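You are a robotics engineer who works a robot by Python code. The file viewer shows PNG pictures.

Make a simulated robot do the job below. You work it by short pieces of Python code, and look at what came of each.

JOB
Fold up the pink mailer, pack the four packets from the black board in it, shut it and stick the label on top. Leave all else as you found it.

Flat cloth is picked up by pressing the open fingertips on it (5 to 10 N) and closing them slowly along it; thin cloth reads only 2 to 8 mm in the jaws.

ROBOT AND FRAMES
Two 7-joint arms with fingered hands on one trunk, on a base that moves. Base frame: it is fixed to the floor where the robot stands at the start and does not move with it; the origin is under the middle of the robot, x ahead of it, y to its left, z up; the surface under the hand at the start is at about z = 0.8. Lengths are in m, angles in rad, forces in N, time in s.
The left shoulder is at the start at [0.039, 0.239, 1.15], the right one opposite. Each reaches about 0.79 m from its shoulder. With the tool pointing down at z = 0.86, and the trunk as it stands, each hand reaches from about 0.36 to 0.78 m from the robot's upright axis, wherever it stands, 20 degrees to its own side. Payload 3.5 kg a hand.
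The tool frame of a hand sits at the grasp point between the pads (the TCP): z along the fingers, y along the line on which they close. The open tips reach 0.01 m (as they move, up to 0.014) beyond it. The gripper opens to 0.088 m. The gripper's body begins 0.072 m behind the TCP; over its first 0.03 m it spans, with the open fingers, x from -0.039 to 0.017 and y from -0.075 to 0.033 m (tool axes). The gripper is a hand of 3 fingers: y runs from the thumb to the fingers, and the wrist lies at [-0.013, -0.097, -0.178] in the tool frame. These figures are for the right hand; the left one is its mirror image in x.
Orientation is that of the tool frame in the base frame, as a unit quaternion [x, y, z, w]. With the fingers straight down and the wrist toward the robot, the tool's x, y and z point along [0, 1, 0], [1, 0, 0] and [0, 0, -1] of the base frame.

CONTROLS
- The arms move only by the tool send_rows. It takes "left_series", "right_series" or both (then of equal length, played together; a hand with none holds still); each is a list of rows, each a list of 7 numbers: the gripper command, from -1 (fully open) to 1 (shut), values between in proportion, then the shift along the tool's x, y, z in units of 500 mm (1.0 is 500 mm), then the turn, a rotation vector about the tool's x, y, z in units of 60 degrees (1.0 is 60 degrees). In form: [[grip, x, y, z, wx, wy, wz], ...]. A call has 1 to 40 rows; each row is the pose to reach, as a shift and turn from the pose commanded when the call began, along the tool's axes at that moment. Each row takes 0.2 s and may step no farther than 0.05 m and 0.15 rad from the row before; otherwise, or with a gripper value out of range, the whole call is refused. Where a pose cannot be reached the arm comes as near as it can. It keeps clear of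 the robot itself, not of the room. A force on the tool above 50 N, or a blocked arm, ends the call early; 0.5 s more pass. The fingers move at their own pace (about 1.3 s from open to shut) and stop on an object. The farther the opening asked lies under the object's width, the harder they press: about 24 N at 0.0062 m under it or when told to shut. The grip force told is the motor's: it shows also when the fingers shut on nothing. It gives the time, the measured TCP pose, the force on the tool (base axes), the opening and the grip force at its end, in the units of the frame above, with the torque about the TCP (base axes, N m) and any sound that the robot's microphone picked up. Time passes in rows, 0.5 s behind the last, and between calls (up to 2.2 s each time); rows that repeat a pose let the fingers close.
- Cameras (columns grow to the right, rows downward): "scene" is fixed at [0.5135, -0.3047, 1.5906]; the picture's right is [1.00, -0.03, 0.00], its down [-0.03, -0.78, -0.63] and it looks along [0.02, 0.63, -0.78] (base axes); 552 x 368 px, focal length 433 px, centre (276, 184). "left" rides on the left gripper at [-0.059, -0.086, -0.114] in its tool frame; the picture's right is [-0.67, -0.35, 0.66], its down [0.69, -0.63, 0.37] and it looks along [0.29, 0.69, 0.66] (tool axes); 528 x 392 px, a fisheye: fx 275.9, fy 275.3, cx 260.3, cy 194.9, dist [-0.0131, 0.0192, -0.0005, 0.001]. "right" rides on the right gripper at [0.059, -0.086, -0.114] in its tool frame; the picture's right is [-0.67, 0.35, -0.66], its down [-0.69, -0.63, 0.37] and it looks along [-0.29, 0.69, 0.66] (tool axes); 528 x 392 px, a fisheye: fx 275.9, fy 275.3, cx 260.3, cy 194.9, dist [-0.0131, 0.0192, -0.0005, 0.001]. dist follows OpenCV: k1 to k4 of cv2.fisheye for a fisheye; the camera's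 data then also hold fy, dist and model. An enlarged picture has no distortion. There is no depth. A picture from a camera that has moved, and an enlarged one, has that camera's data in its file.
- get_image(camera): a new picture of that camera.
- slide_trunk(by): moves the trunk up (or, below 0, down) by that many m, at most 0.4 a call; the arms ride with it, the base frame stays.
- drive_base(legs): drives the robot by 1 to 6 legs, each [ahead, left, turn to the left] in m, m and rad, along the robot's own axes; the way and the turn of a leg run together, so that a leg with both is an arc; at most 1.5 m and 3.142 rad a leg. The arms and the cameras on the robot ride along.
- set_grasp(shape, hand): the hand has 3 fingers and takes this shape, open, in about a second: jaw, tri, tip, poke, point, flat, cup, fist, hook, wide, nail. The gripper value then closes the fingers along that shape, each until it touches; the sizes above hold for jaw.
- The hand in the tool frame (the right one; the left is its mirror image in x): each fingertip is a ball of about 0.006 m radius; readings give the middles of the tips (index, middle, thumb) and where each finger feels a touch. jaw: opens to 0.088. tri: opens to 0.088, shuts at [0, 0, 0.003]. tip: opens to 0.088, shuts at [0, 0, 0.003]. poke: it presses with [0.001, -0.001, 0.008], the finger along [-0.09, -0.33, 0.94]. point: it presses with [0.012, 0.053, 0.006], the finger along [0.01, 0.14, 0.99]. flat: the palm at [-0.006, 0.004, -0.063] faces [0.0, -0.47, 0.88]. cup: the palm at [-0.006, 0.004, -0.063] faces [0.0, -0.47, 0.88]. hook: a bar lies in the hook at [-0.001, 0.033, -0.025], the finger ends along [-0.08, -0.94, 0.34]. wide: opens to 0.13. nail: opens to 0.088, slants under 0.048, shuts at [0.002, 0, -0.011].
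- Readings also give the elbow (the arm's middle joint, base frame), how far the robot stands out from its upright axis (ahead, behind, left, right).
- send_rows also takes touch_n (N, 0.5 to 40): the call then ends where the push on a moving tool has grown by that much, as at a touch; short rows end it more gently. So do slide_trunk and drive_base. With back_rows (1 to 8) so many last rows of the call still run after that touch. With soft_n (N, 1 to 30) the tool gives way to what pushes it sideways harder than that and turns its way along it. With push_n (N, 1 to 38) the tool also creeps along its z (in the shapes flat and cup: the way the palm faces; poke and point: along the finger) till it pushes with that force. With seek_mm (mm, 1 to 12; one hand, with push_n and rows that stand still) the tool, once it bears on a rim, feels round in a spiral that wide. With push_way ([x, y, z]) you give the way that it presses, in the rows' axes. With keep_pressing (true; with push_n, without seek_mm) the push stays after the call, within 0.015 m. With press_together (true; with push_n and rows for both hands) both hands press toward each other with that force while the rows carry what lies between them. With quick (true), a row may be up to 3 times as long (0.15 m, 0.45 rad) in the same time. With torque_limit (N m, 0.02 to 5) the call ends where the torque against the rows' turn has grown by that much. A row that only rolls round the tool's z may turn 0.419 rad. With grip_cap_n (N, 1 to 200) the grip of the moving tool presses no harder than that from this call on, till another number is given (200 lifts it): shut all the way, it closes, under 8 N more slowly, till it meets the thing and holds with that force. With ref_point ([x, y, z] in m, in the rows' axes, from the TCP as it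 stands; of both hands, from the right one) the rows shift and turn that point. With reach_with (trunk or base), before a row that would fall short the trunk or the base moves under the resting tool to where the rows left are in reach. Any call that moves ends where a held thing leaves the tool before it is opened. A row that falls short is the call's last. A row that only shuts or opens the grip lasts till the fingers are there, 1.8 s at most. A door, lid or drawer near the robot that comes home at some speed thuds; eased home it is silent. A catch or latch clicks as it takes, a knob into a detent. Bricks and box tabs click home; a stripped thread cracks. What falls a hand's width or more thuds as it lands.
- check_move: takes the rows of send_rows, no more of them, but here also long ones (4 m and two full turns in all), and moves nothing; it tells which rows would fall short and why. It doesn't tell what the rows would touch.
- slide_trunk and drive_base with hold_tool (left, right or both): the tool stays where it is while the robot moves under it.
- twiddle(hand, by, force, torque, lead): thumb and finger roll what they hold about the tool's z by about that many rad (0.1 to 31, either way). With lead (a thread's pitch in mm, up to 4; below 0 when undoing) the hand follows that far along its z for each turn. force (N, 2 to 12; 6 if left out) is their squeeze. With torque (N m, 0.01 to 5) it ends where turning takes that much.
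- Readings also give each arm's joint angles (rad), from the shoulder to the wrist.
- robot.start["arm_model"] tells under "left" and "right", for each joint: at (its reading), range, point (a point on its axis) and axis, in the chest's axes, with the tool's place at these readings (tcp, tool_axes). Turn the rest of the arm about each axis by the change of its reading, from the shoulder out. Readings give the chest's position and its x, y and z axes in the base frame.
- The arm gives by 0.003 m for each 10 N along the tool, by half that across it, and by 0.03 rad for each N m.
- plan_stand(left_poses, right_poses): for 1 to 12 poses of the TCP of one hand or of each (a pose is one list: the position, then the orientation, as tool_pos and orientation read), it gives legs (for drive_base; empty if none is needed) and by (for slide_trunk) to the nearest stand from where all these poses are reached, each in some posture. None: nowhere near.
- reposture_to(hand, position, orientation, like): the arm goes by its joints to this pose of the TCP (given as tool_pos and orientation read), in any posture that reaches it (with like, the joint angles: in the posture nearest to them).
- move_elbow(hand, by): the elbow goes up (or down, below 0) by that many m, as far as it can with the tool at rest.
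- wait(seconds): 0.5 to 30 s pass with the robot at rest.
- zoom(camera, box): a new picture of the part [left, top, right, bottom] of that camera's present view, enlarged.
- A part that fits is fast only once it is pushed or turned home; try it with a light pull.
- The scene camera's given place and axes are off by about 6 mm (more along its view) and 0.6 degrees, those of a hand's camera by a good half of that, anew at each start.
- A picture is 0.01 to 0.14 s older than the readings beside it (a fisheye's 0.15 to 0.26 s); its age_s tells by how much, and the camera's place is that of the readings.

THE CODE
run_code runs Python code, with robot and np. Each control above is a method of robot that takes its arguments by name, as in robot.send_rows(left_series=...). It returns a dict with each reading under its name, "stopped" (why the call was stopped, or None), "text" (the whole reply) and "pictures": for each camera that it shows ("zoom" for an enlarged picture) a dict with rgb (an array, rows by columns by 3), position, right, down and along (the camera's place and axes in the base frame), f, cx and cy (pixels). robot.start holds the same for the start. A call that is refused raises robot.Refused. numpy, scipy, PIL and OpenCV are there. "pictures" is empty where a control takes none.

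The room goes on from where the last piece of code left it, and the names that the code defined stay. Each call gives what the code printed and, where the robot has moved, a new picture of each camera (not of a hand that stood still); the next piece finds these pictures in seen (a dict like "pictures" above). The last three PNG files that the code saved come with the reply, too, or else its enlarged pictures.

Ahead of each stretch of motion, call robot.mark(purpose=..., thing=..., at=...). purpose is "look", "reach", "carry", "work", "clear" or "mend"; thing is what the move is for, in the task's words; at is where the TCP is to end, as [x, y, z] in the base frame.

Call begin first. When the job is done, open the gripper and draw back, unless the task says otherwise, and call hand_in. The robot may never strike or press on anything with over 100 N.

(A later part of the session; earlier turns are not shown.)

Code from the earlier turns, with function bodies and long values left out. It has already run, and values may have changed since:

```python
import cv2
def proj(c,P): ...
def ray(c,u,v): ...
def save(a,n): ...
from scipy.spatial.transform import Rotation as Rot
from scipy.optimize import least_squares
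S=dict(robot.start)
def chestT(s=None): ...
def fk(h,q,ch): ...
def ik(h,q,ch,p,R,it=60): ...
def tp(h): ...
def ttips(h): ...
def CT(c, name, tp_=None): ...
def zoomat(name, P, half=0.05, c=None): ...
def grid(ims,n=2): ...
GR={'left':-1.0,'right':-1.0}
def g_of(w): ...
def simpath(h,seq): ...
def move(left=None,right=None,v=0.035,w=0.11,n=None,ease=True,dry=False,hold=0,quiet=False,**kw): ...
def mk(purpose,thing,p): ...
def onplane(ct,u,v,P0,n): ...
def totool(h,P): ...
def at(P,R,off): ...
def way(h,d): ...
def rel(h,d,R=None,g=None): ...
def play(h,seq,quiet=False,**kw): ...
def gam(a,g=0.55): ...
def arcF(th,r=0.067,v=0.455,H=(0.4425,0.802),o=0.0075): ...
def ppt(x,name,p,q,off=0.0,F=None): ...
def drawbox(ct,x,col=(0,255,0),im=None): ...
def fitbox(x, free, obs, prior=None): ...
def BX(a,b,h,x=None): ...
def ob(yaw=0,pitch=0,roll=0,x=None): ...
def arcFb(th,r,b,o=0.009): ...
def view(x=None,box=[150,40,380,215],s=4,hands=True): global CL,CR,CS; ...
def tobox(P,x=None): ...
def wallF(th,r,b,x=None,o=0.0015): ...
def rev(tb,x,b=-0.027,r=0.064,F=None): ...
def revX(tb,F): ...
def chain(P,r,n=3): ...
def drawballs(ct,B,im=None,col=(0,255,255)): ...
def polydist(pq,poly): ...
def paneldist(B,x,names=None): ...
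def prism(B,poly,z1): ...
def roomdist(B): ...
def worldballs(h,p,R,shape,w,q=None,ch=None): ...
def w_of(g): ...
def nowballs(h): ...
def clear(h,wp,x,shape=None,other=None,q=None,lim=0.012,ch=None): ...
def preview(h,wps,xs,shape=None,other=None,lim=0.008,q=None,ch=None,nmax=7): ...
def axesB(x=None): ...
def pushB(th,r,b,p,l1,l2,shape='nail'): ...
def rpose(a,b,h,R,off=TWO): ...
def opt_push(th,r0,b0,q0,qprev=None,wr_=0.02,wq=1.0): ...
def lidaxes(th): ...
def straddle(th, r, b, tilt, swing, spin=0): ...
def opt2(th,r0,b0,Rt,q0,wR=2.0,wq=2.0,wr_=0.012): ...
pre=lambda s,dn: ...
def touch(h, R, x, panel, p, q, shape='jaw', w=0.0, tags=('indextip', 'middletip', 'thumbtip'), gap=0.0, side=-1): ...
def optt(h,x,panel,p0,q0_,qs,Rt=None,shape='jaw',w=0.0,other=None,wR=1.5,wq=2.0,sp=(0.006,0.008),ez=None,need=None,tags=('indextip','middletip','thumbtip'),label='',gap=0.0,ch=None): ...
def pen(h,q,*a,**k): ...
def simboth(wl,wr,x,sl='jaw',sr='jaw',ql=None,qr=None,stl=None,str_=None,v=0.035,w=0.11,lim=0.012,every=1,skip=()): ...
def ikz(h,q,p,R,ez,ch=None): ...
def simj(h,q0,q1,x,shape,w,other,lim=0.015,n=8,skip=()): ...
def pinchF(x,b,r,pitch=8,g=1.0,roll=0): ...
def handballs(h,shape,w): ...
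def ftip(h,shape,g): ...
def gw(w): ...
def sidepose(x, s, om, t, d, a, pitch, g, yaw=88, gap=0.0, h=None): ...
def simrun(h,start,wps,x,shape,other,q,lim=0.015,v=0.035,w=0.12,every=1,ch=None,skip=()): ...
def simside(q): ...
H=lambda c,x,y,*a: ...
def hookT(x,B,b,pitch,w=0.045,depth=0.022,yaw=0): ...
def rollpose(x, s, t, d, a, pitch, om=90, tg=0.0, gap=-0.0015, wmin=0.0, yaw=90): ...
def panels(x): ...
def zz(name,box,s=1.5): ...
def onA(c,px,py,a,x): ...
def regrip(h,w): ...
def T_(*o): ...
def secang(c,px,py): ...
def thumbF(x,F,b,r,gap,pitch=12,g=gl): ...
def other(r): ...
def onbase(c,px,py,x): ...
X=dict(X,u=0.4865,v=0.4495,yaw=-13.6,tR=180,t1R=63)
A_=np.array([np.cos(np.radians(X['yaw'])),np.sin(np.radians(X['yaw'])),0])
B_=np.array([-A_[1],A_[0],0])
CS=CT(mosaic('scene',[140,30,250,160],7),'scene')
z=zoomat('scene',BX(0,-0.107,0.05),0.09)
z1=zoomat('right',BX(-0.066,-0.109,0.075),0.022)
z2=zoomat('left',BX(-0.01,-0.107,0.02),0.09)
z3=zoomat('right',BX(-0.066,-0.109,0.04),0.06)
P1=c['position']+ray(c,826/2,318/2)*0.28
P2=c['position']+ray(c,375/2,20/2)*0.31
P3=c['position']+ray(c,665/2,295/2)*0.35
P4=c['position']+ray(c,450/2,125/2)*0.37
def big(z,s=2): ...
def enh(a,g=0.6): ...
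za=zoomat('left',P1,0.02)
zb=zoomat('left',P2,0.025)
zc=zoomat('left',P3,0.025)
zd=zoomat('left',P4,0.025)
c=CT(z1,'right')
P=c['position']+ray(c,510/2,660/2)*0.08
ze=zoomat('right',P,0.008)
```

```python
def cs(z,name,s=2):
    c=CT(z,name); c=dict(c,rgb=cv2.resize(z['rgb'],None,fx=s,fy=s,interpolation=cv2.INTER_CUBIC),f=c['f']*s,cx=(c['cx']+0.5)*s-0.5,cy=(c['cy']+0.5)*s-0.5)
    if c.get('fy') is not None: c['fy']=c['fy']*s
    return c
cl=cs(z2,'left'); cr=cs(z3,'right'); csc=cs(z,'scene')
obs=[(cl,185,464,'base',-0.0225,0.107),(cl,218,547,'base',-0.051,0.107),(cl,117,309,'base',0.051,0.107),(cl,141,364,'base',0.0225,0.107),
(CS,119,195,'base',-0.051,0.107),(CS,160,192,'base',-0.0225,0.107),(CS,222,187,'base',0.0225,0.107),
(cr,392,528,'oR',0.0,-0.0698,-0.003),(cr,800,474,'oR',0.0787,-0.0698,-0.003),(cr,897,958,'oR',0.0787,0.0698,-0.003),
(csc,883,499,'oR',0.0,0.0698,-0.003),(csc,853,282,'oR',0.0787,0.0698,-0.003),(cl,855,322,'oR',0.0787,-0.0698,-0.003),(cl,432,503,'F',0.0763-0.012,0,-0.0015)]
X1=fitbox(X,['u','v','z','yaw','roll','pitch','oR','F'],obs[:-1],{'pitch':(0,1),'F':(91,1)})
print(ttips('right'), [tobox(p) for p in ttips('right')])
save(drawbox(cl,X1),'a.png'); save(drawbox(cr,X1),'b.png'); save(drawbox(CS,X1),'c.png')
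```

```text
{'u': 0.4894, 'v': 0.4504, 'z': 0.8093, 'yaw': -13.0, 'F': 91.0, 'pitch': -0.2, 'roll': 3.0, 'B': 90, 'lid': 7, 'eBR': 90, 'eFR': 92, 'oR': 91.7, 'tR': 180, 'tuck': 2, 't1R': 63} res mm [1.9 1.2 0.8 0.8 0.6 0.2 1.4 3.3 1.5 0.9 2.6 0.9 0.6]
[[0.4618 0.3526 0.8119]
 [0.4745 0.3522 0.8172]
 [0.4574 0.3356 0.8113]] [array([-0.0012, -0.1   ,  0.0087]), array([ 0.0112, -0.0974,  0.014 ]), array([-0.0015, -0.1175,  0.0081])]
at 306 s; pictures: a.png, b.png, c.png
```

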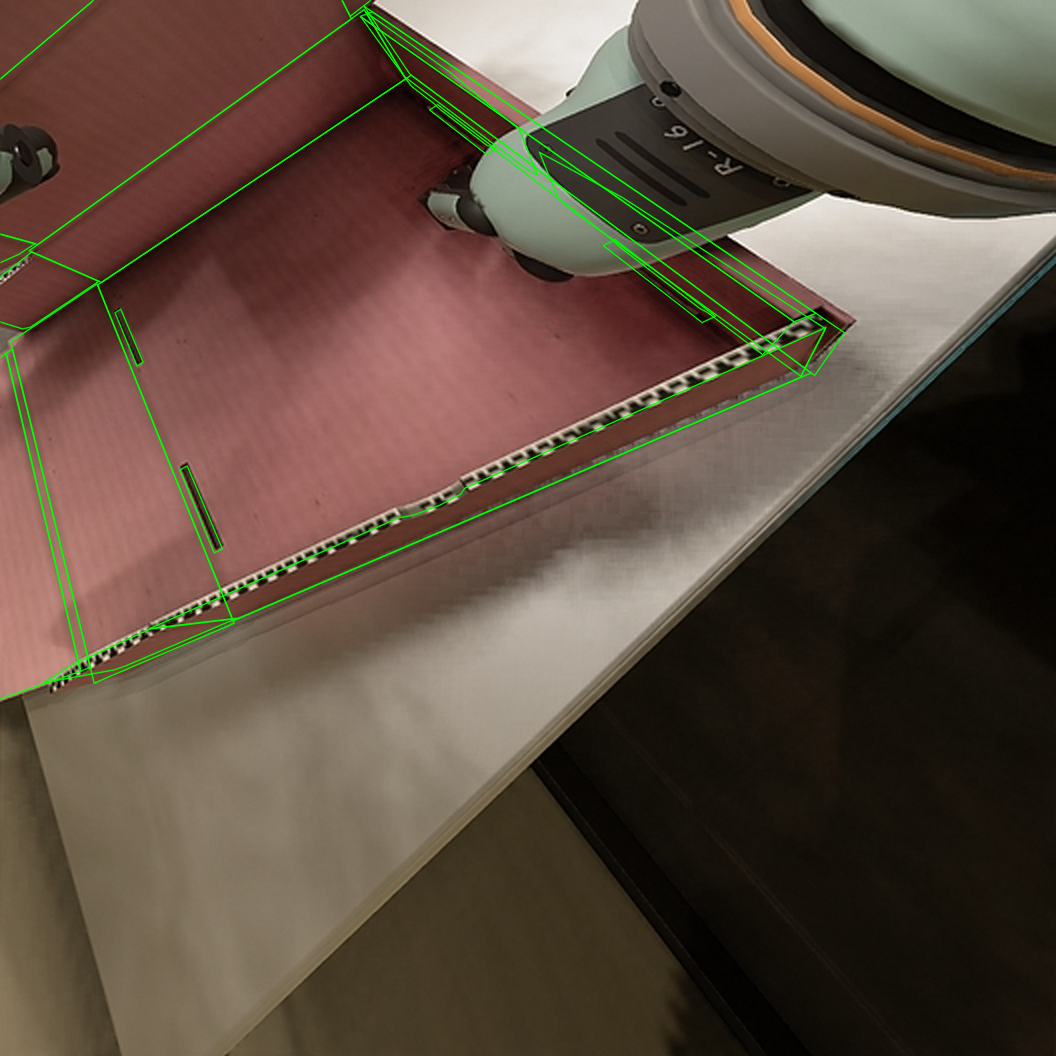

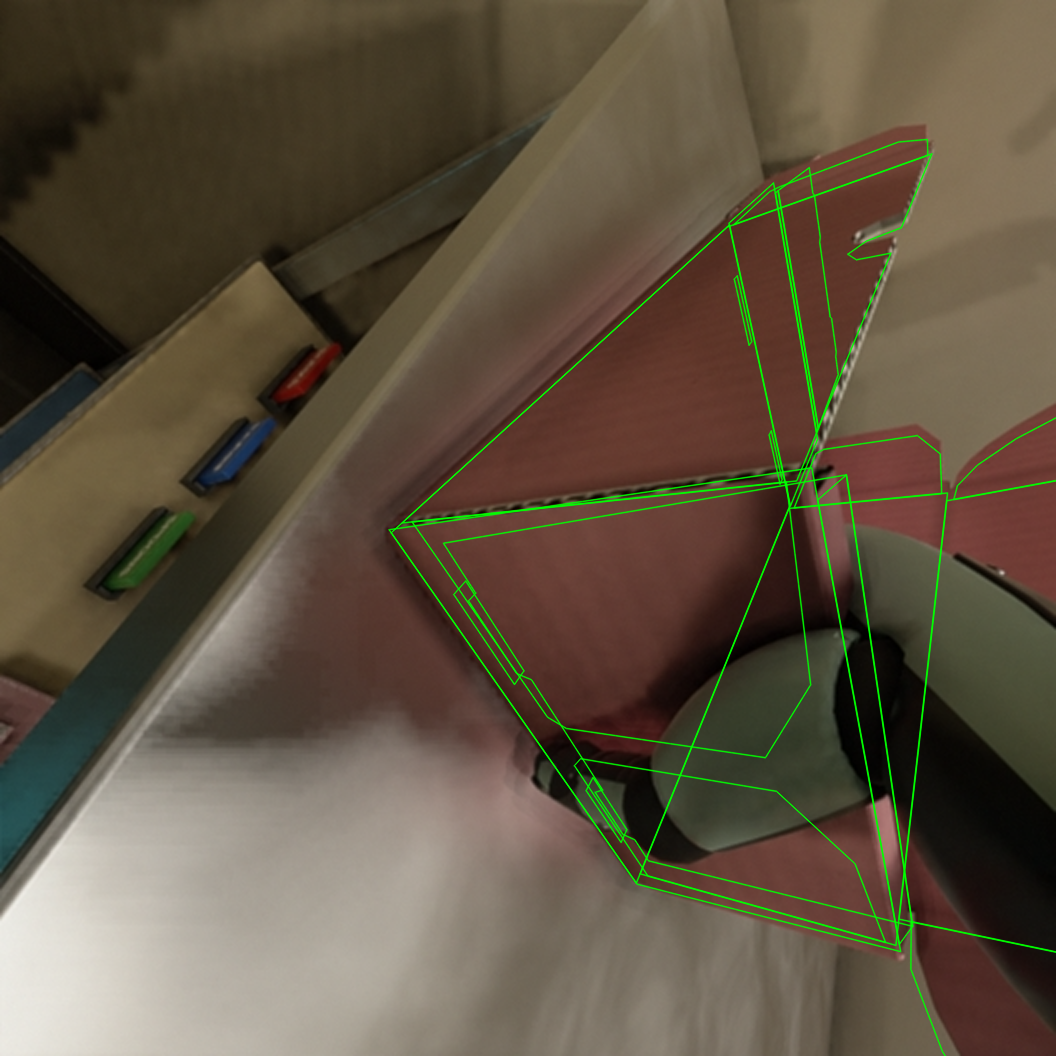

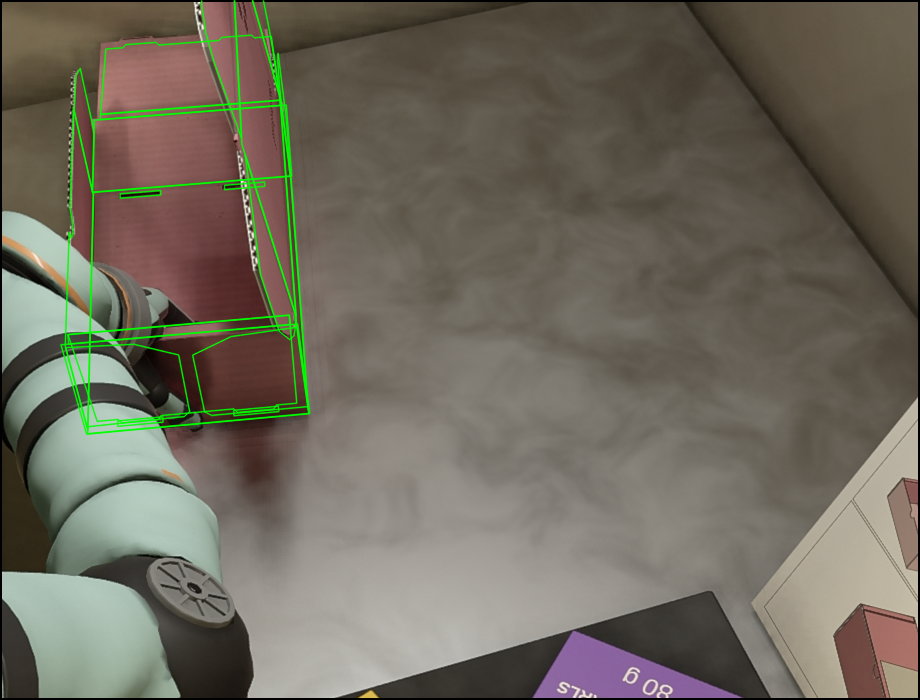

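```python
X=dict(X1,roll=0,pitch=0,z=0.8032,oR=90,v=0.4505,u=0.4892,yaw=-13.2)
ch=chestT(); qL=np.array(S['left_joint angles']); qR=np.array(S['right_joint angles'])
pR,RR=tp('right')
def optpress(h,x,Pt,qs,other,shape='jaw',w=0.0,tag='thumbtip',Rt=None,wR=1.5,wq=1.0,label='',need=None,ez=None):
    B,T=handballs(h,shape,w); tipo=B[T==tag][-1,:3]; rest=B[np.isin(T,[t for t in ('indextip','middletip','thumbtip') if t!=tag])]
    nd={'fing':0.0,'body':0.012,'room':0.03,'tip':-0.003}; nd.update(need or {})
    def f(q):
        r,p,R=pen(h,q,x,shape,w,other,ch,nd)
        return np.r_[r,(p+R@tipo-Pt)/0.0005,(q-qs)*wq,(Rot.from_matrix(R@Rt.T).as_rotvec()*wR if Rt is not None else [])]
    o_=least_squares(f,qs,max_nfev=40); p,R,P,_=fk(h,o_.x,ch)
    print(label,'cost %.1f'%o_.cost,np.round(o_.x,1),'z',np.round(R[:,2],2),'y',np.round(R[:,1],2),'elb',np.round(P[3],2),clear(h,(p,R,g_of(w)),x,shape,other,o_.x,0.02,ch)[2][:7])
    return o_.x,(p,R,g_of(w))
for roll in (-25,0,15):
    Rr=ob(88.5,-3,roll); pr=pR+[0,0,0.006]; qr,e=ik('right',qR,ch,pr,Rr); oth=worldballs('right',pr,Rr,'wide',0.009,qr,ch); print('roll',roll,e,np.round(qr,1),np.round(fk('right',qr,ch)[2][3],2))
    for a in ((0.035,0.045) if roll<0 else (-0.045,-0.055)):
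        for tag in ('thumbtip','indextip','middletip'):
            optpress('left',dict(X,lid=0),BX(a,-0.1075,0.0845+0.006),qL,oth,tag=tag,Rt=ob(-30,10,0),label=f'{a} {tag}')
```

```text
roll -25 2.889695543927392e-05 [ 1.   0.2 -1.2  1.4  0.6 -1.3  0.8] [ 0.39 -0.01  1.03]
0.035 thumbtip cost 0.4 [ 0.8  0.8 -0.9  1.7  1.3 -0.8  0.1] z [ 0.21 -0.15 -0.97] y [ 0.76 -0.6   0.26] elb [0.15 0.57 1.06] [(0, 'thumbtip', 'sR'), (3, 'middle', 'dR'), (3, 'middle', 'lid'), (3, 'thumbtip', 'iR'), (5, 'middletip', 'sR'), (6, 'indextip', 'sR'), (7, 'middletip', 'iR')]
0.035 indextip cost 0.3 [ 0.9  0.8 -0.9  1.7  1.4 -1.   0.2] z [ 0.1  -0.04 -0.99] y [ 0.78 -0.62  0.1 ] elb [0.16 0.57 1.08] [(1, 'indextip', 'sR'), (3, 'indextip', 'iR'), (4, 'thumbtip', 'iR'), (6, 'middle', 'lid'), (6, 'thumbtip', 'sR'), (7, 'indextip', 'oR'), (7, 'middle', 'dR')]
0.035 middletip cost 1.1 [ 1.   0.7 -1.1  1.6  1.5 -1.3 -0.1] z [ 0.11  0.32 -0.94] y [ 0.42 -0.87 -0.25] elb [0.21 0.54 1.1 ] [(0, 'indextip', 'sR'), (1, 'middletip', 'sR'), (3, 'indextip', 'iR'), (3, 'indextip', 'oR'), (3, 'middletip', 'iR'), (4, 'thumbtip', 'iR'), (4, 'thumbtip', 'sR')]
0.045 thumbtip cost 0.7 [ 0.8  0.8 -1.   1.7  1.1 -0.5 -0.1] z [ 0.41 -0.09 -0.91] y [ 0.64 -0.68  0.36] elb [0.14 0.57 1.06] [(0, 'middle', 'dR'), (0, 'thumbtip', 'sR'), (2, 'middle', 'lid'), (3, 'middletip', 'dR'), (3, 'thumbtip', 'iR'), (4, 'middletip', 'lid'), (7, 'indextip', 'sR')]
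0.045 indextip cost 0.4 [ 0.8  0.8 -0.9  1.7  1.3 -0.8  0.2] z [ 0.21 -0.14 -0.97] y [ 0.8  -0.55  0.25] elb [0.15 0.57 1.07] [(1, 'indextip', 'sR'), (2, 'thumbtip', 'iR'), (3, 'indextip', 'iR'), (3, 'middle', 'lid'), (4, 'thumbtip', 'sR'), (7, 'indextip', 'oR'), (7, 'middle', 'dR')]
0.045 middletip cost 0.4 [ 0.8  0.7 -0.9  1.7  1.4 -0.9  0.1] z [ 0.14 -0.14 -0.98] y [ 0.76 -0.62  0.2 ] elb [0.15 0.56 1.07] [(-2, 'thumbtip', 'sR'), (1, 'middletip', 'sR'), (1, 'thumbtip', 'iR'), (3, 'middletip', 'iR'), (4, 'indextip', 'sR'), (4, 'thumbtip', 'oR'), (5, 'middle', 'dR')]
roll 0 5.143461192012431e-05 [ 1.   0.2 -1.1  1.3  1.1 -1.1  0.5] [ 0.4  -0.02  1.04]
-0.045 thumbtip cost 0.8 [ 0.4  0.9 -0.7  2.   0.8 -0.6  0.4] z [ 0.39 -0.18 -0.9 ] y [ 0.8  -0.41  0.43] elb [0.04 0.58 1.03] [(0, 'thumbtip', 'sR'), (3, 'thumbtip', 'iR'), (7, 'indextip', 'sR'), (7, 'thumbtip', 'oR'), (8, 'middletip', 'sR'), (9, 'middletip', 'iR'), (9, 'thumb', 'sR')]
-0.045 indextip cost 0.2 [ 0.7  1.  -0.9  2.   1.3 -1.   0.5] z [ 0.02 -0.07 -1.  ] y [ 0.85 -0.52  0.06] elb [0.1  0.6  1.09] [(1, 'indextip', 'sR'), (3, 'indextip', 'iR'), (3, 'thumbtip', 'iR'), (5, 'thumbtip', 'sR'), (7, 'indextip', 'oR'), (7, 'middletip', 'iR'), (8, 'index', 'sR')]
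-0.045 middletip cost 0.2 [ 0.7  1.  -0.9  2.   1.2 -0.8  0.4] z [ 0.12 -0.13 -0.98] y [ 0.81 -0.56  0.17] elb [0.08 0.6  1.08] [(-1, 'thumbtip', 'sR'), (1, 'middletip', 'sR'), (2, 'thumbtip', 'iR'), (3, 'middletip', 'iR'), (4, 'thumbtip', 'oR'), (5, 'indextip', 'sR'), (7, 'indextip', 'oR')]
-0.055 thumbtip cost 0.2 [ 0.7  1.  -0.9  2.   1.3 -0.9  0.5] z [ 0.03 -0.2  -0.98] y [ 0.89 -0.44  0.11] elb [0.09 0.6  1.08] [(0, 'thumbtip', 'sR'), (3, 'thumbtip', 'iR'), (4, 'indextip', 'sR'), (4, 'middletip', 'iR'), (4, 'middletip', 'sR'), (7, 'indextip', 'iR'), (7, 'thumbtip', 'oR')]
-0.055 indextip cost 0.2 [ 0.8  1.  -1.   2.   1.3 -1.1  0.5] z [ 0.01  0.   -1.  ] y [ 0.82 -0.57  0.  ] elb [0.11 0.6  1.09] [(1, 'indextip', 'sR'), (3, 'indextip', 'iR'), (5, 'thumbtip', 'iR'), (6, 'thumbtip', 'sR'), (7, 'indextip', 'oR'), (7, 'middletip', 'iR'), (8, 'index', 'sR')]
-0.055 middletip cost 0.2 [ 0.8  1.  -1.   2.   1.3 -1.1  0.5] z [ 0.   -0.02 -1.  ] y [ 0.82 -0.58  0.01] elb [0.1  0.6  1.09] [(1, 'middletip', 'sR'), (2, 'thumbtip', 'sR'), (3, 'middletip', 'iR'), (4, 'indextip', 'sR'), (4, 'thumbtip', 'iR'), (6, 'indextip', 'oR'), (6, 'thumbtip', 'oR')]
roll 15 0.00012997576748614959 [ 1.   0.2 -1.1  1.1  1.5 -1.   0.2] [ 0.41 -0.02  1.05]
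-0.045 thumbtip cost 0.1 [ 0.8  0.9 -1.   2.   1.3 -1.   0.5] z [ 0.02 -0.01 -1.  ] y [ 0.82 -0.57  0.03] elb [0.12 0.59 1.09] [(0, 'thumbtip', 'sR'), (3, 'indextip', 'sR'), (3, 'middletip', 'sR'), (3, 'thumbtip', 'iR'), (4, 'middletip', 'iR'), (6, 'indextip', 'iR'), (6, 'indextip', 'oR')]
-0.045 indextip cost 0.2 [ 0.8  0.9 -1.   2.   1.3 -1.1  0.5] z [ 0.02 -0.   -1.  ] y [ 0.83 -0.56  0.01] elb [0.11 0.6  1.09] [(1, 'indextip', 'sR'), (3, 'indextip', 'iR'), (4, 'thumbtip', 'iR'), (6, 'thumbtip', 'sR'), (7, 'indextip', 'oR'), (7, 'middletip', 'iR'), (8, 'index', 'sR')]
-0.045 middletip cost 0.1 [ 0.8  0.9 -1.   2.   1.3 -1.1  0.5] z [ 0.01 -0.02 -1.  ] y [ 0.82 -0.57  0.01] elb [0.11 0.6  1.09] [(0, 'thumbtip', 'sR'), (1, 'middletip', 'sR'), (3, 'middletip', 'iR'), (3, 'thumbtip', 'iR'), (4, 'indextip', 'sR'), (6, 'indextip', 'oR'), (6, 'thumbtip', 'oR')]
-0.055 thumbtip cost 0.1 [ 0.8  0.9 -1.   2.   1.3 -1.1  0.5] z [ 0.02 -0.01 -1.  ] y [ 0.82 -0.57  0.02] elb [0.11 0.6  1.09] [(0, 'thumbtip', 'sR'), (3, 'indextip', 'sR'), (3, 'middletip', 'iR'), (3, 'middletip', 'sR'), (3, 'thumbtip', 'iR'), (6, 'indextip', 'iR'), (6, 'indextip', 'oR')]
-0.055 indextip cost 0.2 [ 0.8  1.  -1.   2.   1.3 -1.1  0.5] z [ 0.01  0.   -1.  ] y [ 0.82 -0.57  0.  ] elb [0.11 0.6  1.09] [(1, 'indextip', 'sR'), (3, 'indextip', 'iR'), (5, 'thumbtip', 'iR'), (6, 'thumbtip', 'sR'), (7, 'indextip', 'oR'), (7, 'middletip', 'iR'), (8, 'index', 'sR')]
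-0.055 middletip cost 0.2 [ 0.8  1.  -1.   2.   1.3 -1.1  0.5] z [-0.   -0.01 -1.  ] y [ 0.82 -0.58  0.01] elb [0.11 0.6  1.09] [(1, 'middletip', 'sR'), (2, 'thumbtip', 'sR'), (3, 'middletip', 'iR'), (4, 'thumbtip', 'iR'), (5, 'indextip', 'sR'), (6, 'indextip', 'oR'), (6, 'thumbtip', 'oR')]
at 306 s; pictures: none, as the robot has not moved
```

```python
Rp=ob(-18,20,0); tho=ftip('left','jaw',1.0)[1]; print(tho)
Pp=BX(0.030,-0.1075,0.0845+0.006)
hov=(at(Pp+[0,0,0.014],Rp,tho),Rp,1.0)
pL,RL=tp('left')
w1=(pL+0.012*A_+[0,0,0.05],RL,GR['left'])
w2=(pL-0.05*A_-0.04*B_+[0,0,0.045],ob(-5,16,0),0.3)
w3=(hov[0]-0.03*A_+0.015*B_+[0,0,0.07],Rp,1.0)
print(A_,B_)
oth=worldballs('right',pR+[0,0,0.001],RR,'wide',0.009,qR,ch)
simrun('left',tp('left')+(GR['left'],),[w1,w2,w3,hov],dict(X,lid=4),'jaw',oth,qL,lim=0.02)
```

```text
[-0.    -0.007  0.003]
[ 0.972  -0.2351  0.    ] [0.2351 0.972  0.    ]
0.0 [ 1.   1.1 -0.7  1.9  1.4 -1.1  0.7] [0.13 0.62 1.17] [(-5, 'indextip', 'tuck'), (-5, 'middletip', 'tuck'), (-2, 'index', 'tuck'), (-2, 'middle', 'tuck')]
0.0 [ 1.1  1.1 -0.7  1.9  1.5 -1.2  0.7] [0.14 0.62 1.18] []
0.0 [ 1.   1.1 -0.7  2.   1.5 -1.2  0.8] [0.12 0.63 1.18] []
0.0 [ 1.   1.2 -0.7  2.1  1.5 -1.1  0.8] [0.1  0.63 1.19] []
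0.0 [ 0.9  1.2 -0.7  2.1  1.4 -1.1  0.8] [0.1  0.63 1.17] []
0.0 [ 0.8  1.1 -0.7  2.1  1.3 -1.   0.7] [0.1  0.62 1.14] []
0.0 [ 0.8  1.  -0.7  2.1  1.3 -0.9  0.6] [0.1  0.61 1.12] []
0.0 [ 0.8  1.  -0.8  2.   1.2 -0.8  0.4] [0.11 0.6  1.1 ] []
0.0 [ 0.7  0.9 -0.8  1.9  1.2 -0.8  0.4] [0.11 0.59 1.08] []
0.0 [ 0.7  0.8 -0.8  1.8  1.1 -0.7  0.3] [0.12 0.58 1.06] [(12, 'middle', 'lid'), (14, 'middle', 'dR'), (18, 'camera', 'other_wrist'), (18, 'index', 'dR')]
0.0 [ 0.7  0.8 -0.8  1.8  1.1 -0.7  0.3] [0.13 0.57 1.05] [(7, 'middle', 'dR'), (7, 'middle', 'lid'), (9, 'camera', 'other_wrist'), (13, 'index', 'dR')]
at 306 s; pictures: none, as the robot has not moved
```

```python
Rp=ob(-28,17,-4)
hov=(at(Pp+[0,0,0.014],Rp,tho),Rp,1.0)
w3=(hov[0]-0.03*A_+0.015*B_+[0,0,0.07],Rp,1.0)
w2=(pL-0.05*A_-0.04*B_+[0,0,0.045],ob(-10,15,0),0.3)
print(clear('left',hov,dict(X,lid=4),'jaw',oth,qL,0.03)[2]); dn=(hov[0]-[0,0,0.02],Rp,1.0); print(clear('left',dn,dict(X,lid=4),'jaw',oth,qL,0.03)[2])
mk('work','pink mailer',pR+[0,0,0.001])
r=move(right=[rel('right',[0,0,0.0105])],n=2)
```

```text
[(2, 'middle', 'lid'), (3, 'middle', 'dR'), (9, 'palm', 'lid'), (11, 'index', 'dR'), (13, 'index', 'lid'), (14, 'middletip', 'dR'), (14, 'middletip', 'lid'), (14, 'palm', 'dR'), (14, 'thumbtip', 'sR'), (17, 'thumbtip', 'iR'), (18, 'middletip', 'sR'), (20, 'indextip', 'dR'), (20, 'indextip', 'sR'), (20, 'middletip', 'iR'), (20, 'thumbtip', 'oR'), (22, 'indextip', 'iR'), (24, 'indextip', 'lid'), (24, 'indextip', 'oR'), (24, 'middletip', 'oR'), (25, 'thumb', 'other_palm'), (25, 'thumb', 'sR'), (26, 'middle', 'sR'), (26, 'thumbtip', 'eBR'), (27, 'palm', 'tuck'), (27, 'thumb', 'iR'), (27, 'thumbtip', 'other_palm'), (28, 'index', 'sR'), (29, 'middle', 'iR'), (29, 'middletip', 'eBR'), (30, 'indextip', 'eBR')]
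[(-4, 'thumbtip', 'sR'), (-3, 'thumbtip', 'iR'), (-1, 'middletip', 'sR'), (0, 'middletip', 'iR'), (1, 'indextip', 'sR'), (2, 'thumbtip', 'oR'), (4, 'indextip', 'oR'), (4, 'middle', 'dR'), (4, 'middle', 'lid'), (5, 'indextip', 'iR'), (6, 'middletip', 'oR'), (6, 'thumb', 'sR'), (6, 'thumbtip', 'eBR'), (7, 'middle', 'sR'), (7, 'thumb', 'iR'), (9, 'index', 'sR'), (9, 'middle', 'iR'), (9, 'middletip', 'eBR'), (10, 'indextip', 'eBR'), (10, 'palm', 'lid'), (12, 'index', 'dR'), (12, 'index', 'iR'), (12, 'index', 'oR'), (12, 'thumb', 'oR'), (14, 'index', 'lid'), (14, 'middle', 'oR'), (15, 'middletip', 'dR'), (15, 'middletip', 'lid'), (15, 'palm', 'dR'), (15, 'thumb', 'other_palm'), (17, 'middle', 'eBR'), (18, 'index', 'eBR'), (18, 'thumb', 'eBR'), (21, 'middletip', 'B'), (21, 'thumbtip', 'other_palm'), (22, 'indextip', 'dR'), (22, 'middle', 'B'), (25, 'indextip', 'lid'), (27, 'indextip', 'B'), (27, 'thumb', 'other_middle'), (29, 'index', 'B')]
2 rows
right p [0.4644 0.3456 0.8186] y [ 0.289  0.956 -0.052] z [ 0.41  -0.172 -0.896] F [-3.3 -0.3 15.2] w 0.0133 gf 12.1 elb [ 0.384 -0.007  1.025] q [ 0.94  0.16 -1.23  1.4   0.58 -1.34  0.79]
t 307.2 stopped None chest z 1.2142
   ['right_touch: [[0.0054, 0.0055, 0.0044], -, [0.0091, -0.0131, -0.0721]]', "right joints allow a turn about the tool's z of: [0.873, -1.571]"]
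at 307 s; pictures: scene, right
```

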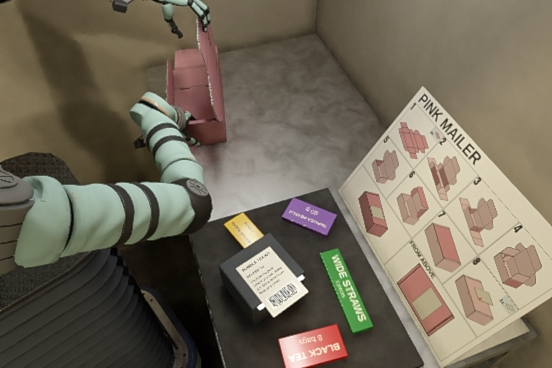

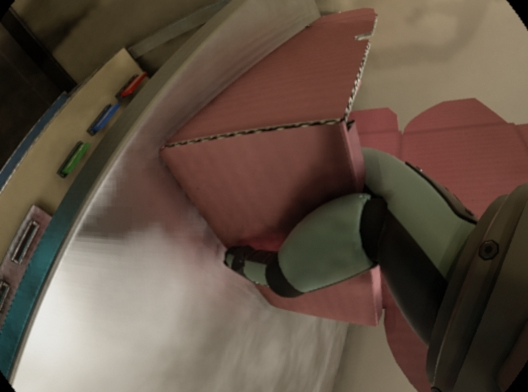

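```python
Rp=ob(-28,21,-4); Pp=BX(0.026,-0.1075,0.0845+0.006)
hov=(at(Pp+[0,0,0.014],Rp,tho),Rp,1.0)
w3=(hov[0]-0.03*A_+0.018*B_+[0,0,0.07],Rp,1.0)
pR,RR=tp('right'); oth=worldballs('right',pR+[0,0,0.002],RR,'wide',0.009,np.array(S['right_joint angles']),ch)
print([c for c in clear('left',hov,dict(X,lid=4),'jaw',oth,qL,0.025)[2] if 'tip' not in c[1]])
up=rel('right',[0,0,0.0055])
mk('reach','inner wall of the pink mailer',hov[0])
r=move(left=[w1,w2,w3,hov],right=[up,up,up,up],v=0.03)
view(X)
```

```text
[(9, 'middle', 'dR'), (9, 'middle', 'lid'), (17, 'palm', 'lid'), (18, 'index', 'dR'), (19, 'thumb', 'other_palm'), (20, 'index', 'lid'), (22, 'palm', 'dR'), (24, 'thumb', 'sR')]
13 rows
left p [0.4967 0.3346 0.9104] y [ 0.72  -0.596  0.357] z [ 0.227 -0.283 -0.932] F [-0.2 -1.1  0.3] w 0.0001 gf 24.5 elb [0.13  0.566 1.047] q [ 0.71  0.75 -0.78  1.69  1.54 -0.76 -0.16]
right p [0.4632 0.3431 0.8204] y [ 0.29   0.955 -0.054] z [ 0.43  -0.18  -0.885] F [-3.6  0.8  7. ] w 0.0132 gf 12.4 elb [ 0.385 -0.007  1.024] q [ 0.94  0.15 -1.23  1.41  0.57 -1.37  0.8 ]
t 311.0 stopped None chest z 1.2162
   ['right_touch: [[0.0048, 0.0068, 0.003], -, [0.0045, -0.005, 0.001]]', "left joints allow a turn about the tool's z of: [4.014, -0.349]", "right joints allow a turn about the tool's z of: [0.873, -0.873]"]
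at 311 s; pictures: scene, left, a.png, b.png
```

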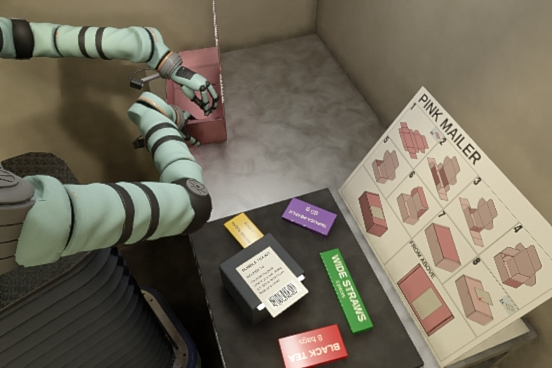

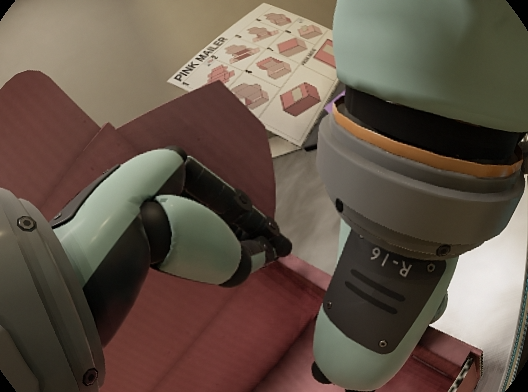

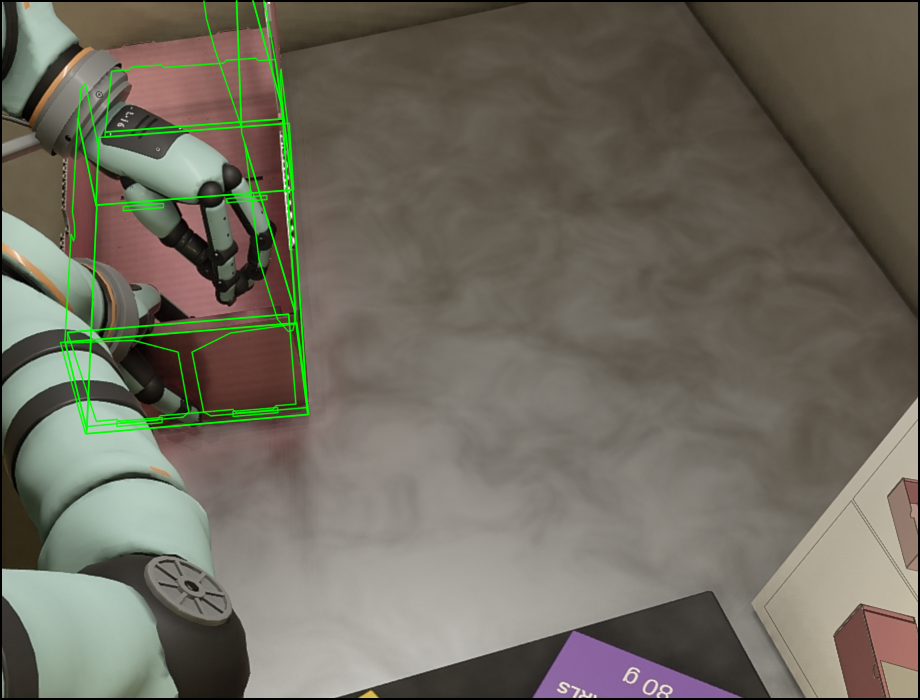

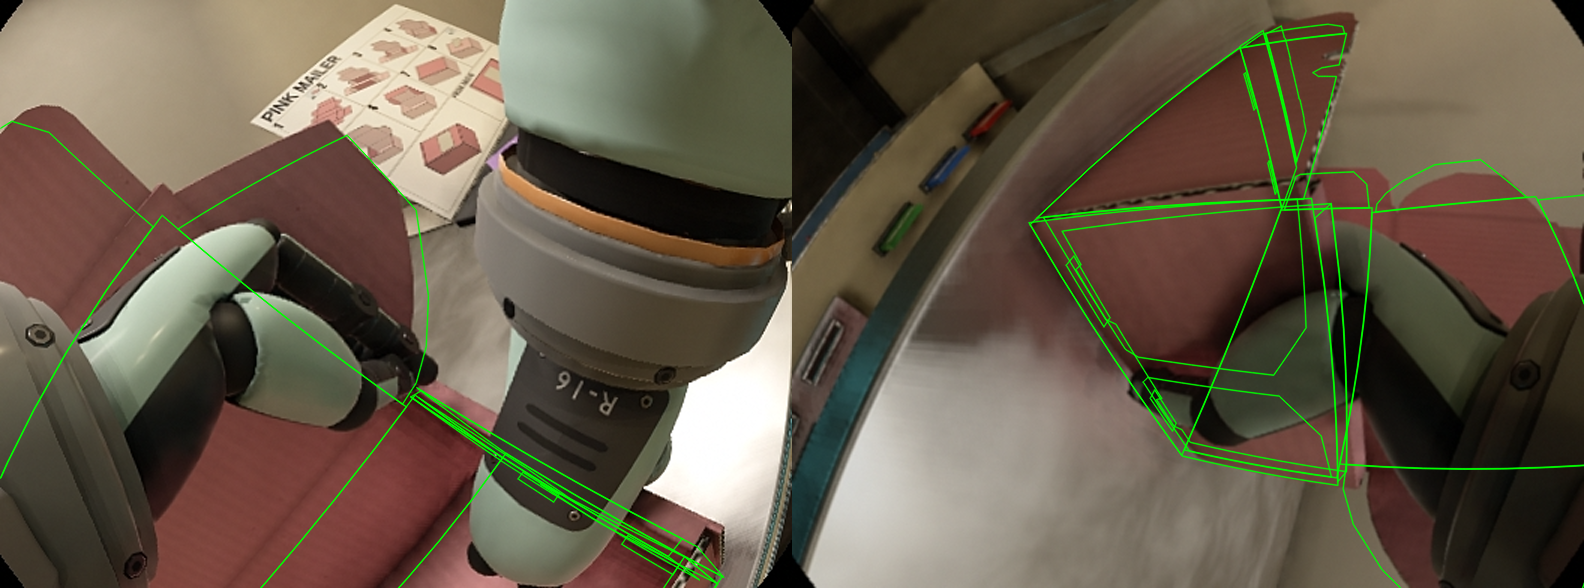

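```python
zl=zoomat('left',BX(0.03,-0.11,0.085),0.04); cl=cs(zl,'left'); save(enh(cl['rgb'],0.8),'a.png')
zl2=zoomat('left',BX(-0.06,-0.11,0.08),0.03); cl2=cs(zl2,'left'); 
zr=zoomat('right',BX(-0.066,-0.109,0.04),0.06); cr=cs(zr,'right'); save(np.hstack([enh(cl2['rgb'],0.8),cr['rgb']]),'b.png')
zs=zoomat('scene',BX(0,-0.107,0.07),0.09); csc=cs(zs,'scene'); save(csc['rgb'],'c.png')
print(tobox(cl['position']),[tobox(p) for p in ttips('left')])
```

```text
[-0.0941 -0.1052  0.1884] [array([ 0.0296, -0.115 ,  0.1063]), array([ 0.0403, -0.1023,  0.105 ]), array([ 0.0364, -0.1101,  0.1085])]
at 311 s; pictures: a.png, c.png
```

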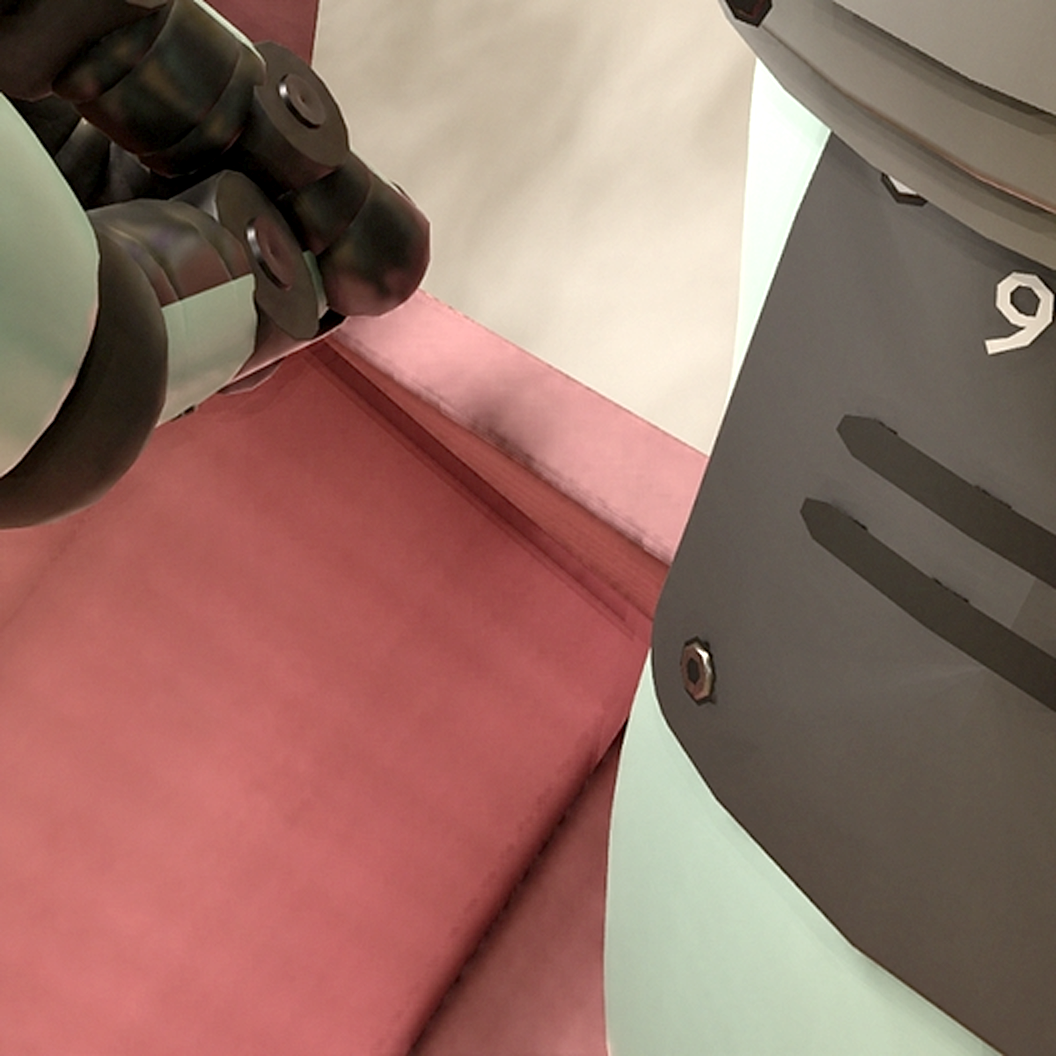

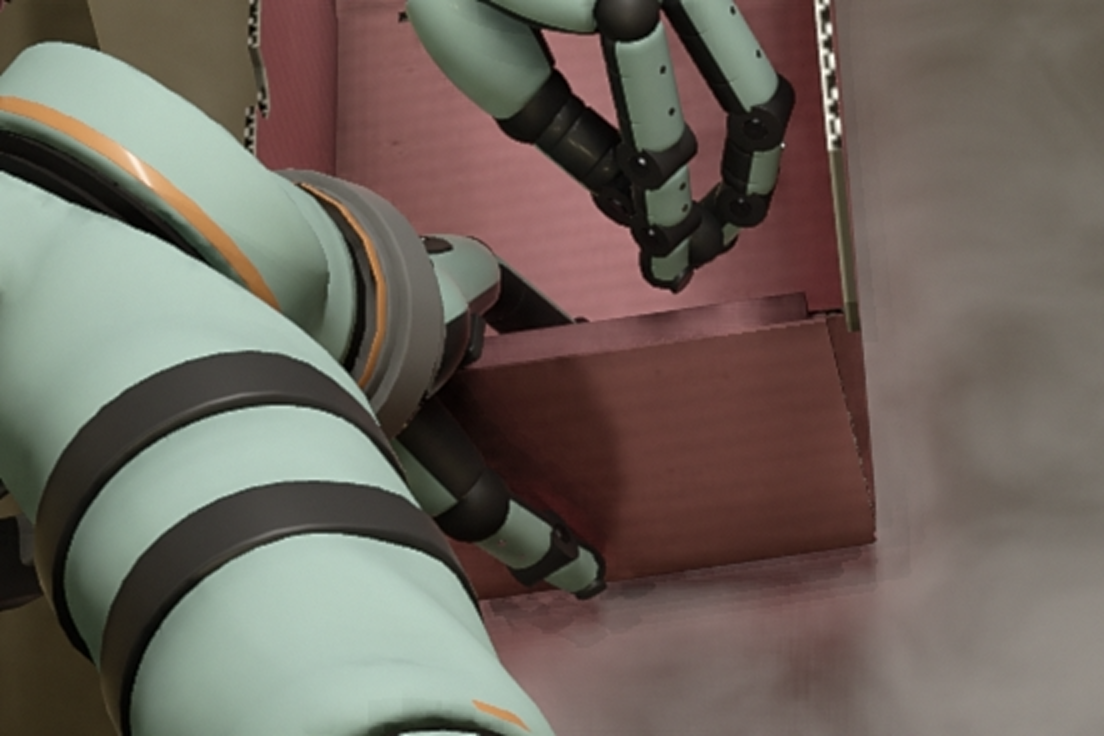

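```python
save(enh(cl2['rgb'],0.8),'a.png'); save(cr['rgb'],'b.png'); save(CS['rgb'],'c.png')
```

```text
at 311 s; pictures: a.png, b.png, c.png
```

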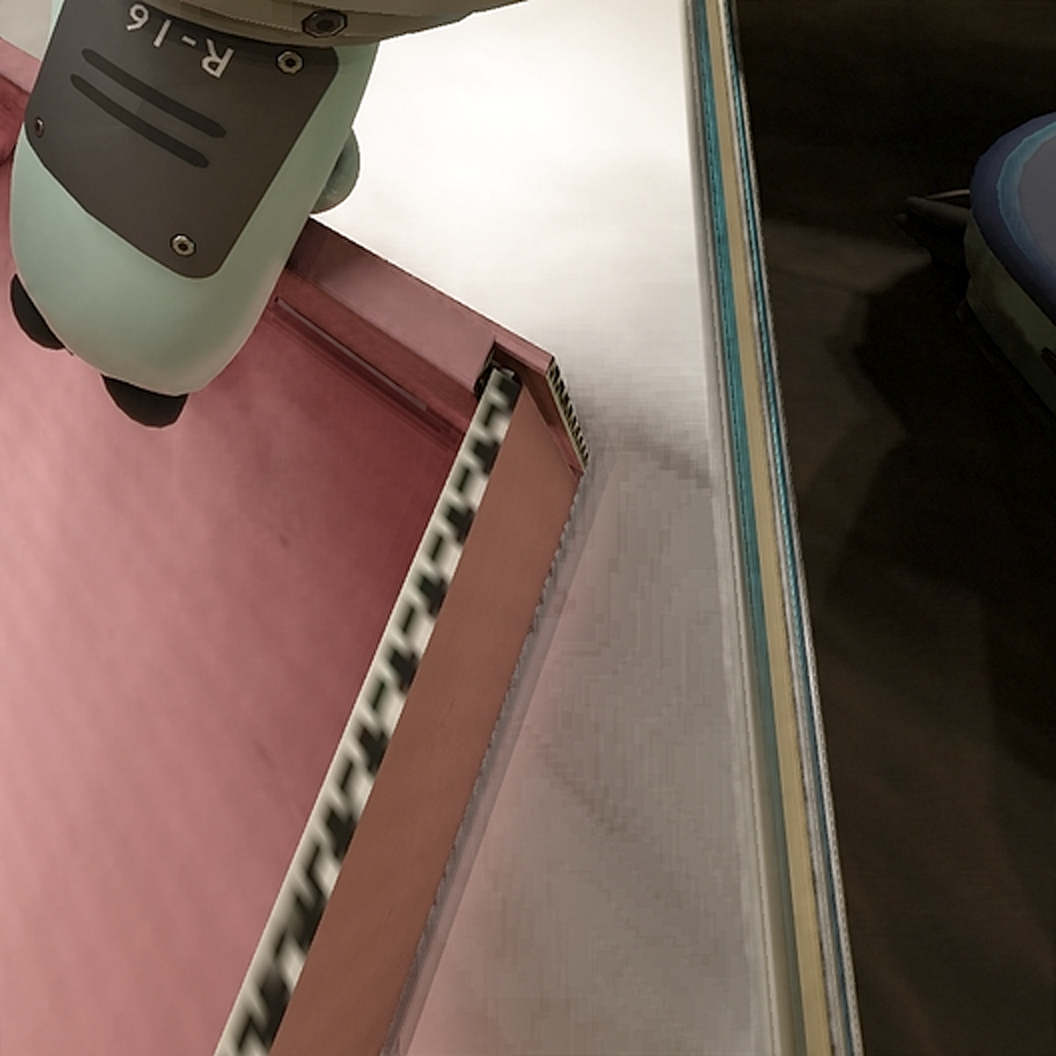

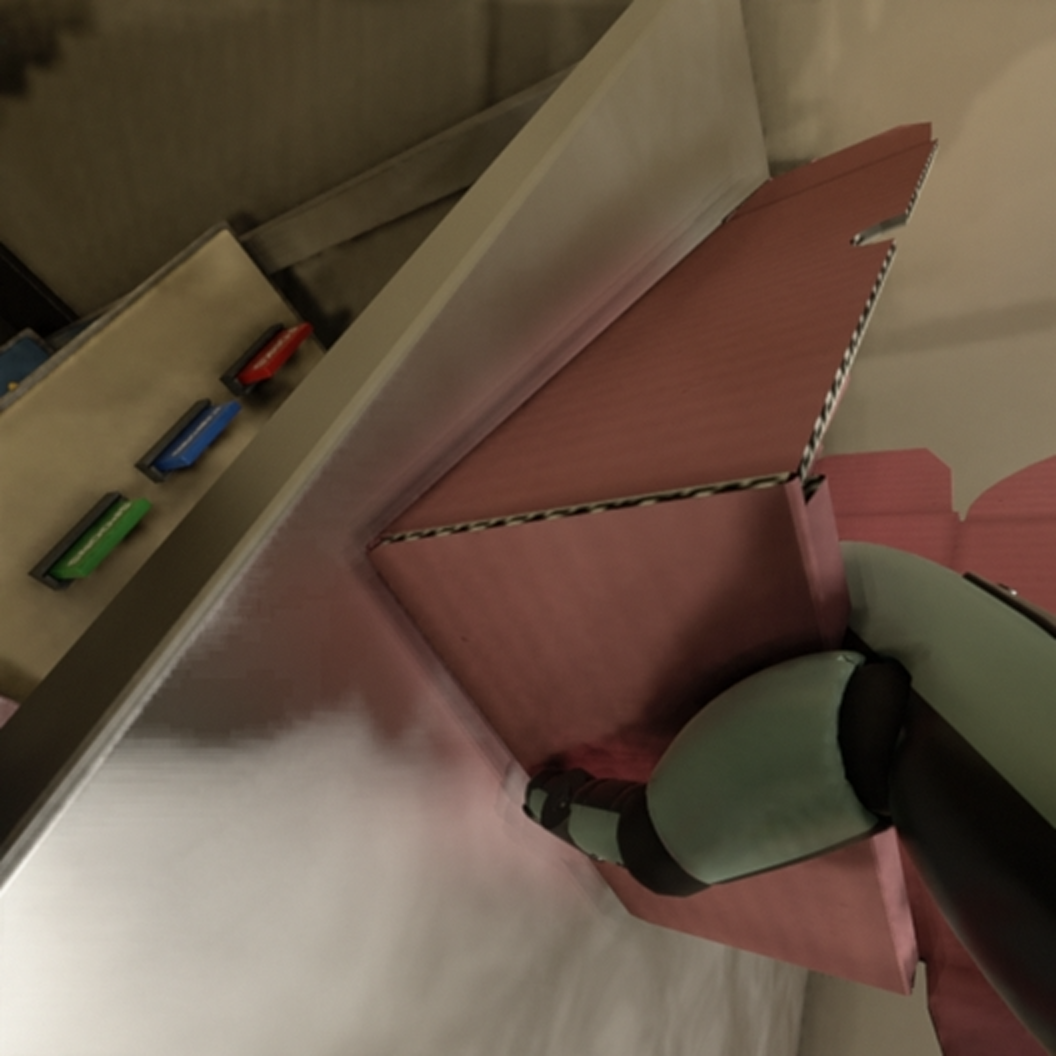

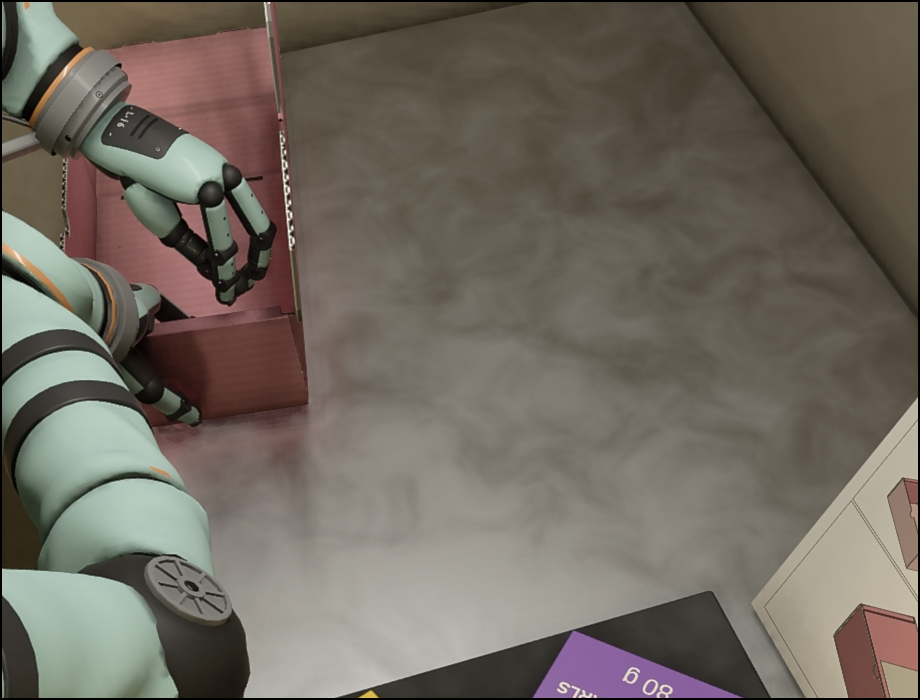

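```python
obs=[(CS,263,178,'base',0.051,0.107),(cr,372,548,'oR',0.0,-0.0698,-0.003),(cr,788,484,'oR',0.0787,-0.0698,-0.003),(cr,903,993,'oR',0.0787,0.0698,-0.003),
(csc,874,540,'oR',0.0,0.0698,-0.003),(csc,828,322,'oR',0.0787,0.0698,-0.003),(cl2,552,362,'oR',0.0787,-0.0698,-0.003),(cl2,590,466,'oR',0.0,-0.0698,-0.003),(cl2,428,406,'base',-0.051,-0.1047),(cr,722,222,'F',0,0.11,-0.003)]
X1=fitbox(X,['u','v','z','yaw','roll','pitch','oR'],obs,{'oR':(91,1)})
# ridge: plane from left camera through the ridge line, cut by scene rays
def linehit(c,p1,p2,c2,q):
    n=np.cross(ray(c,*p1),ray(c,*p2)); d=ray(c2,*q); return c2['position']+d*((c['position']-c2['position'])@n)/(d@n)
for q in ((804,294),(700,307),(560,324)): print('ridge',tobox(linehit(cl,(335,328),(668,565),csc,q)))
for q in ((828,320),(700,336),(560,355)): print('outer',tobox(linehit(cl,(420,291),(706,458),csc,q)))
for p,q in ((0.006,0.03),(0.006,0.066),(0,0.03)): print(tobox(ppt(X1,'sR',p,q,-0.003)))
print('scene tips', [proj(csc,p) for p in ttips('left')], [proj(cl,p) for p in ttips('left')])
```

```text
{'u': 0.4896, 'v': 0.4505, 'z': 0.8128, 'yaw': -12.9, 'F': 91.0, 'pitch': -3.8, 'roll': 2.4, 'B': 90, 'lid': 7, 'eBR': 90, 'eFR': 92, 'oR': 91.0, 'tR': 180, 'tuck': 2, 't1R': 63} res mm [0.5 3.8 2.9 2.2 2.  1.1 1.4 0.9 4.2 0.6]
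ridge [ 0.0618 -0.112   0.0912]
ridge [ 0.0373 -0.1116  0.0895]
ridge [ 0.0043 -0.1111  0.0873]
outer [ 0.067  -0.1194  0.0892]
outer [ 0.0369 -0.1194  0.0875]
outer [ 0.004  -0.1195  0.0853]
[ 0.0256 -0.1111  0.0908]
[ 0.0616 -0.1109  0.0932]
[ 0.0259 -0.1163  0.088 ]
scene tips [array([[657.9531, 265.3952]]), array([[703.7186, 229.7783]]), array([[685.9923, 241.7275]])] [array([[357.4171, 281.0437]]), array([[223.9744, 373.5379]]), array([[268.0795, 290.6501]])]
at 311 s; pictures: none, as the robot has not moved
```

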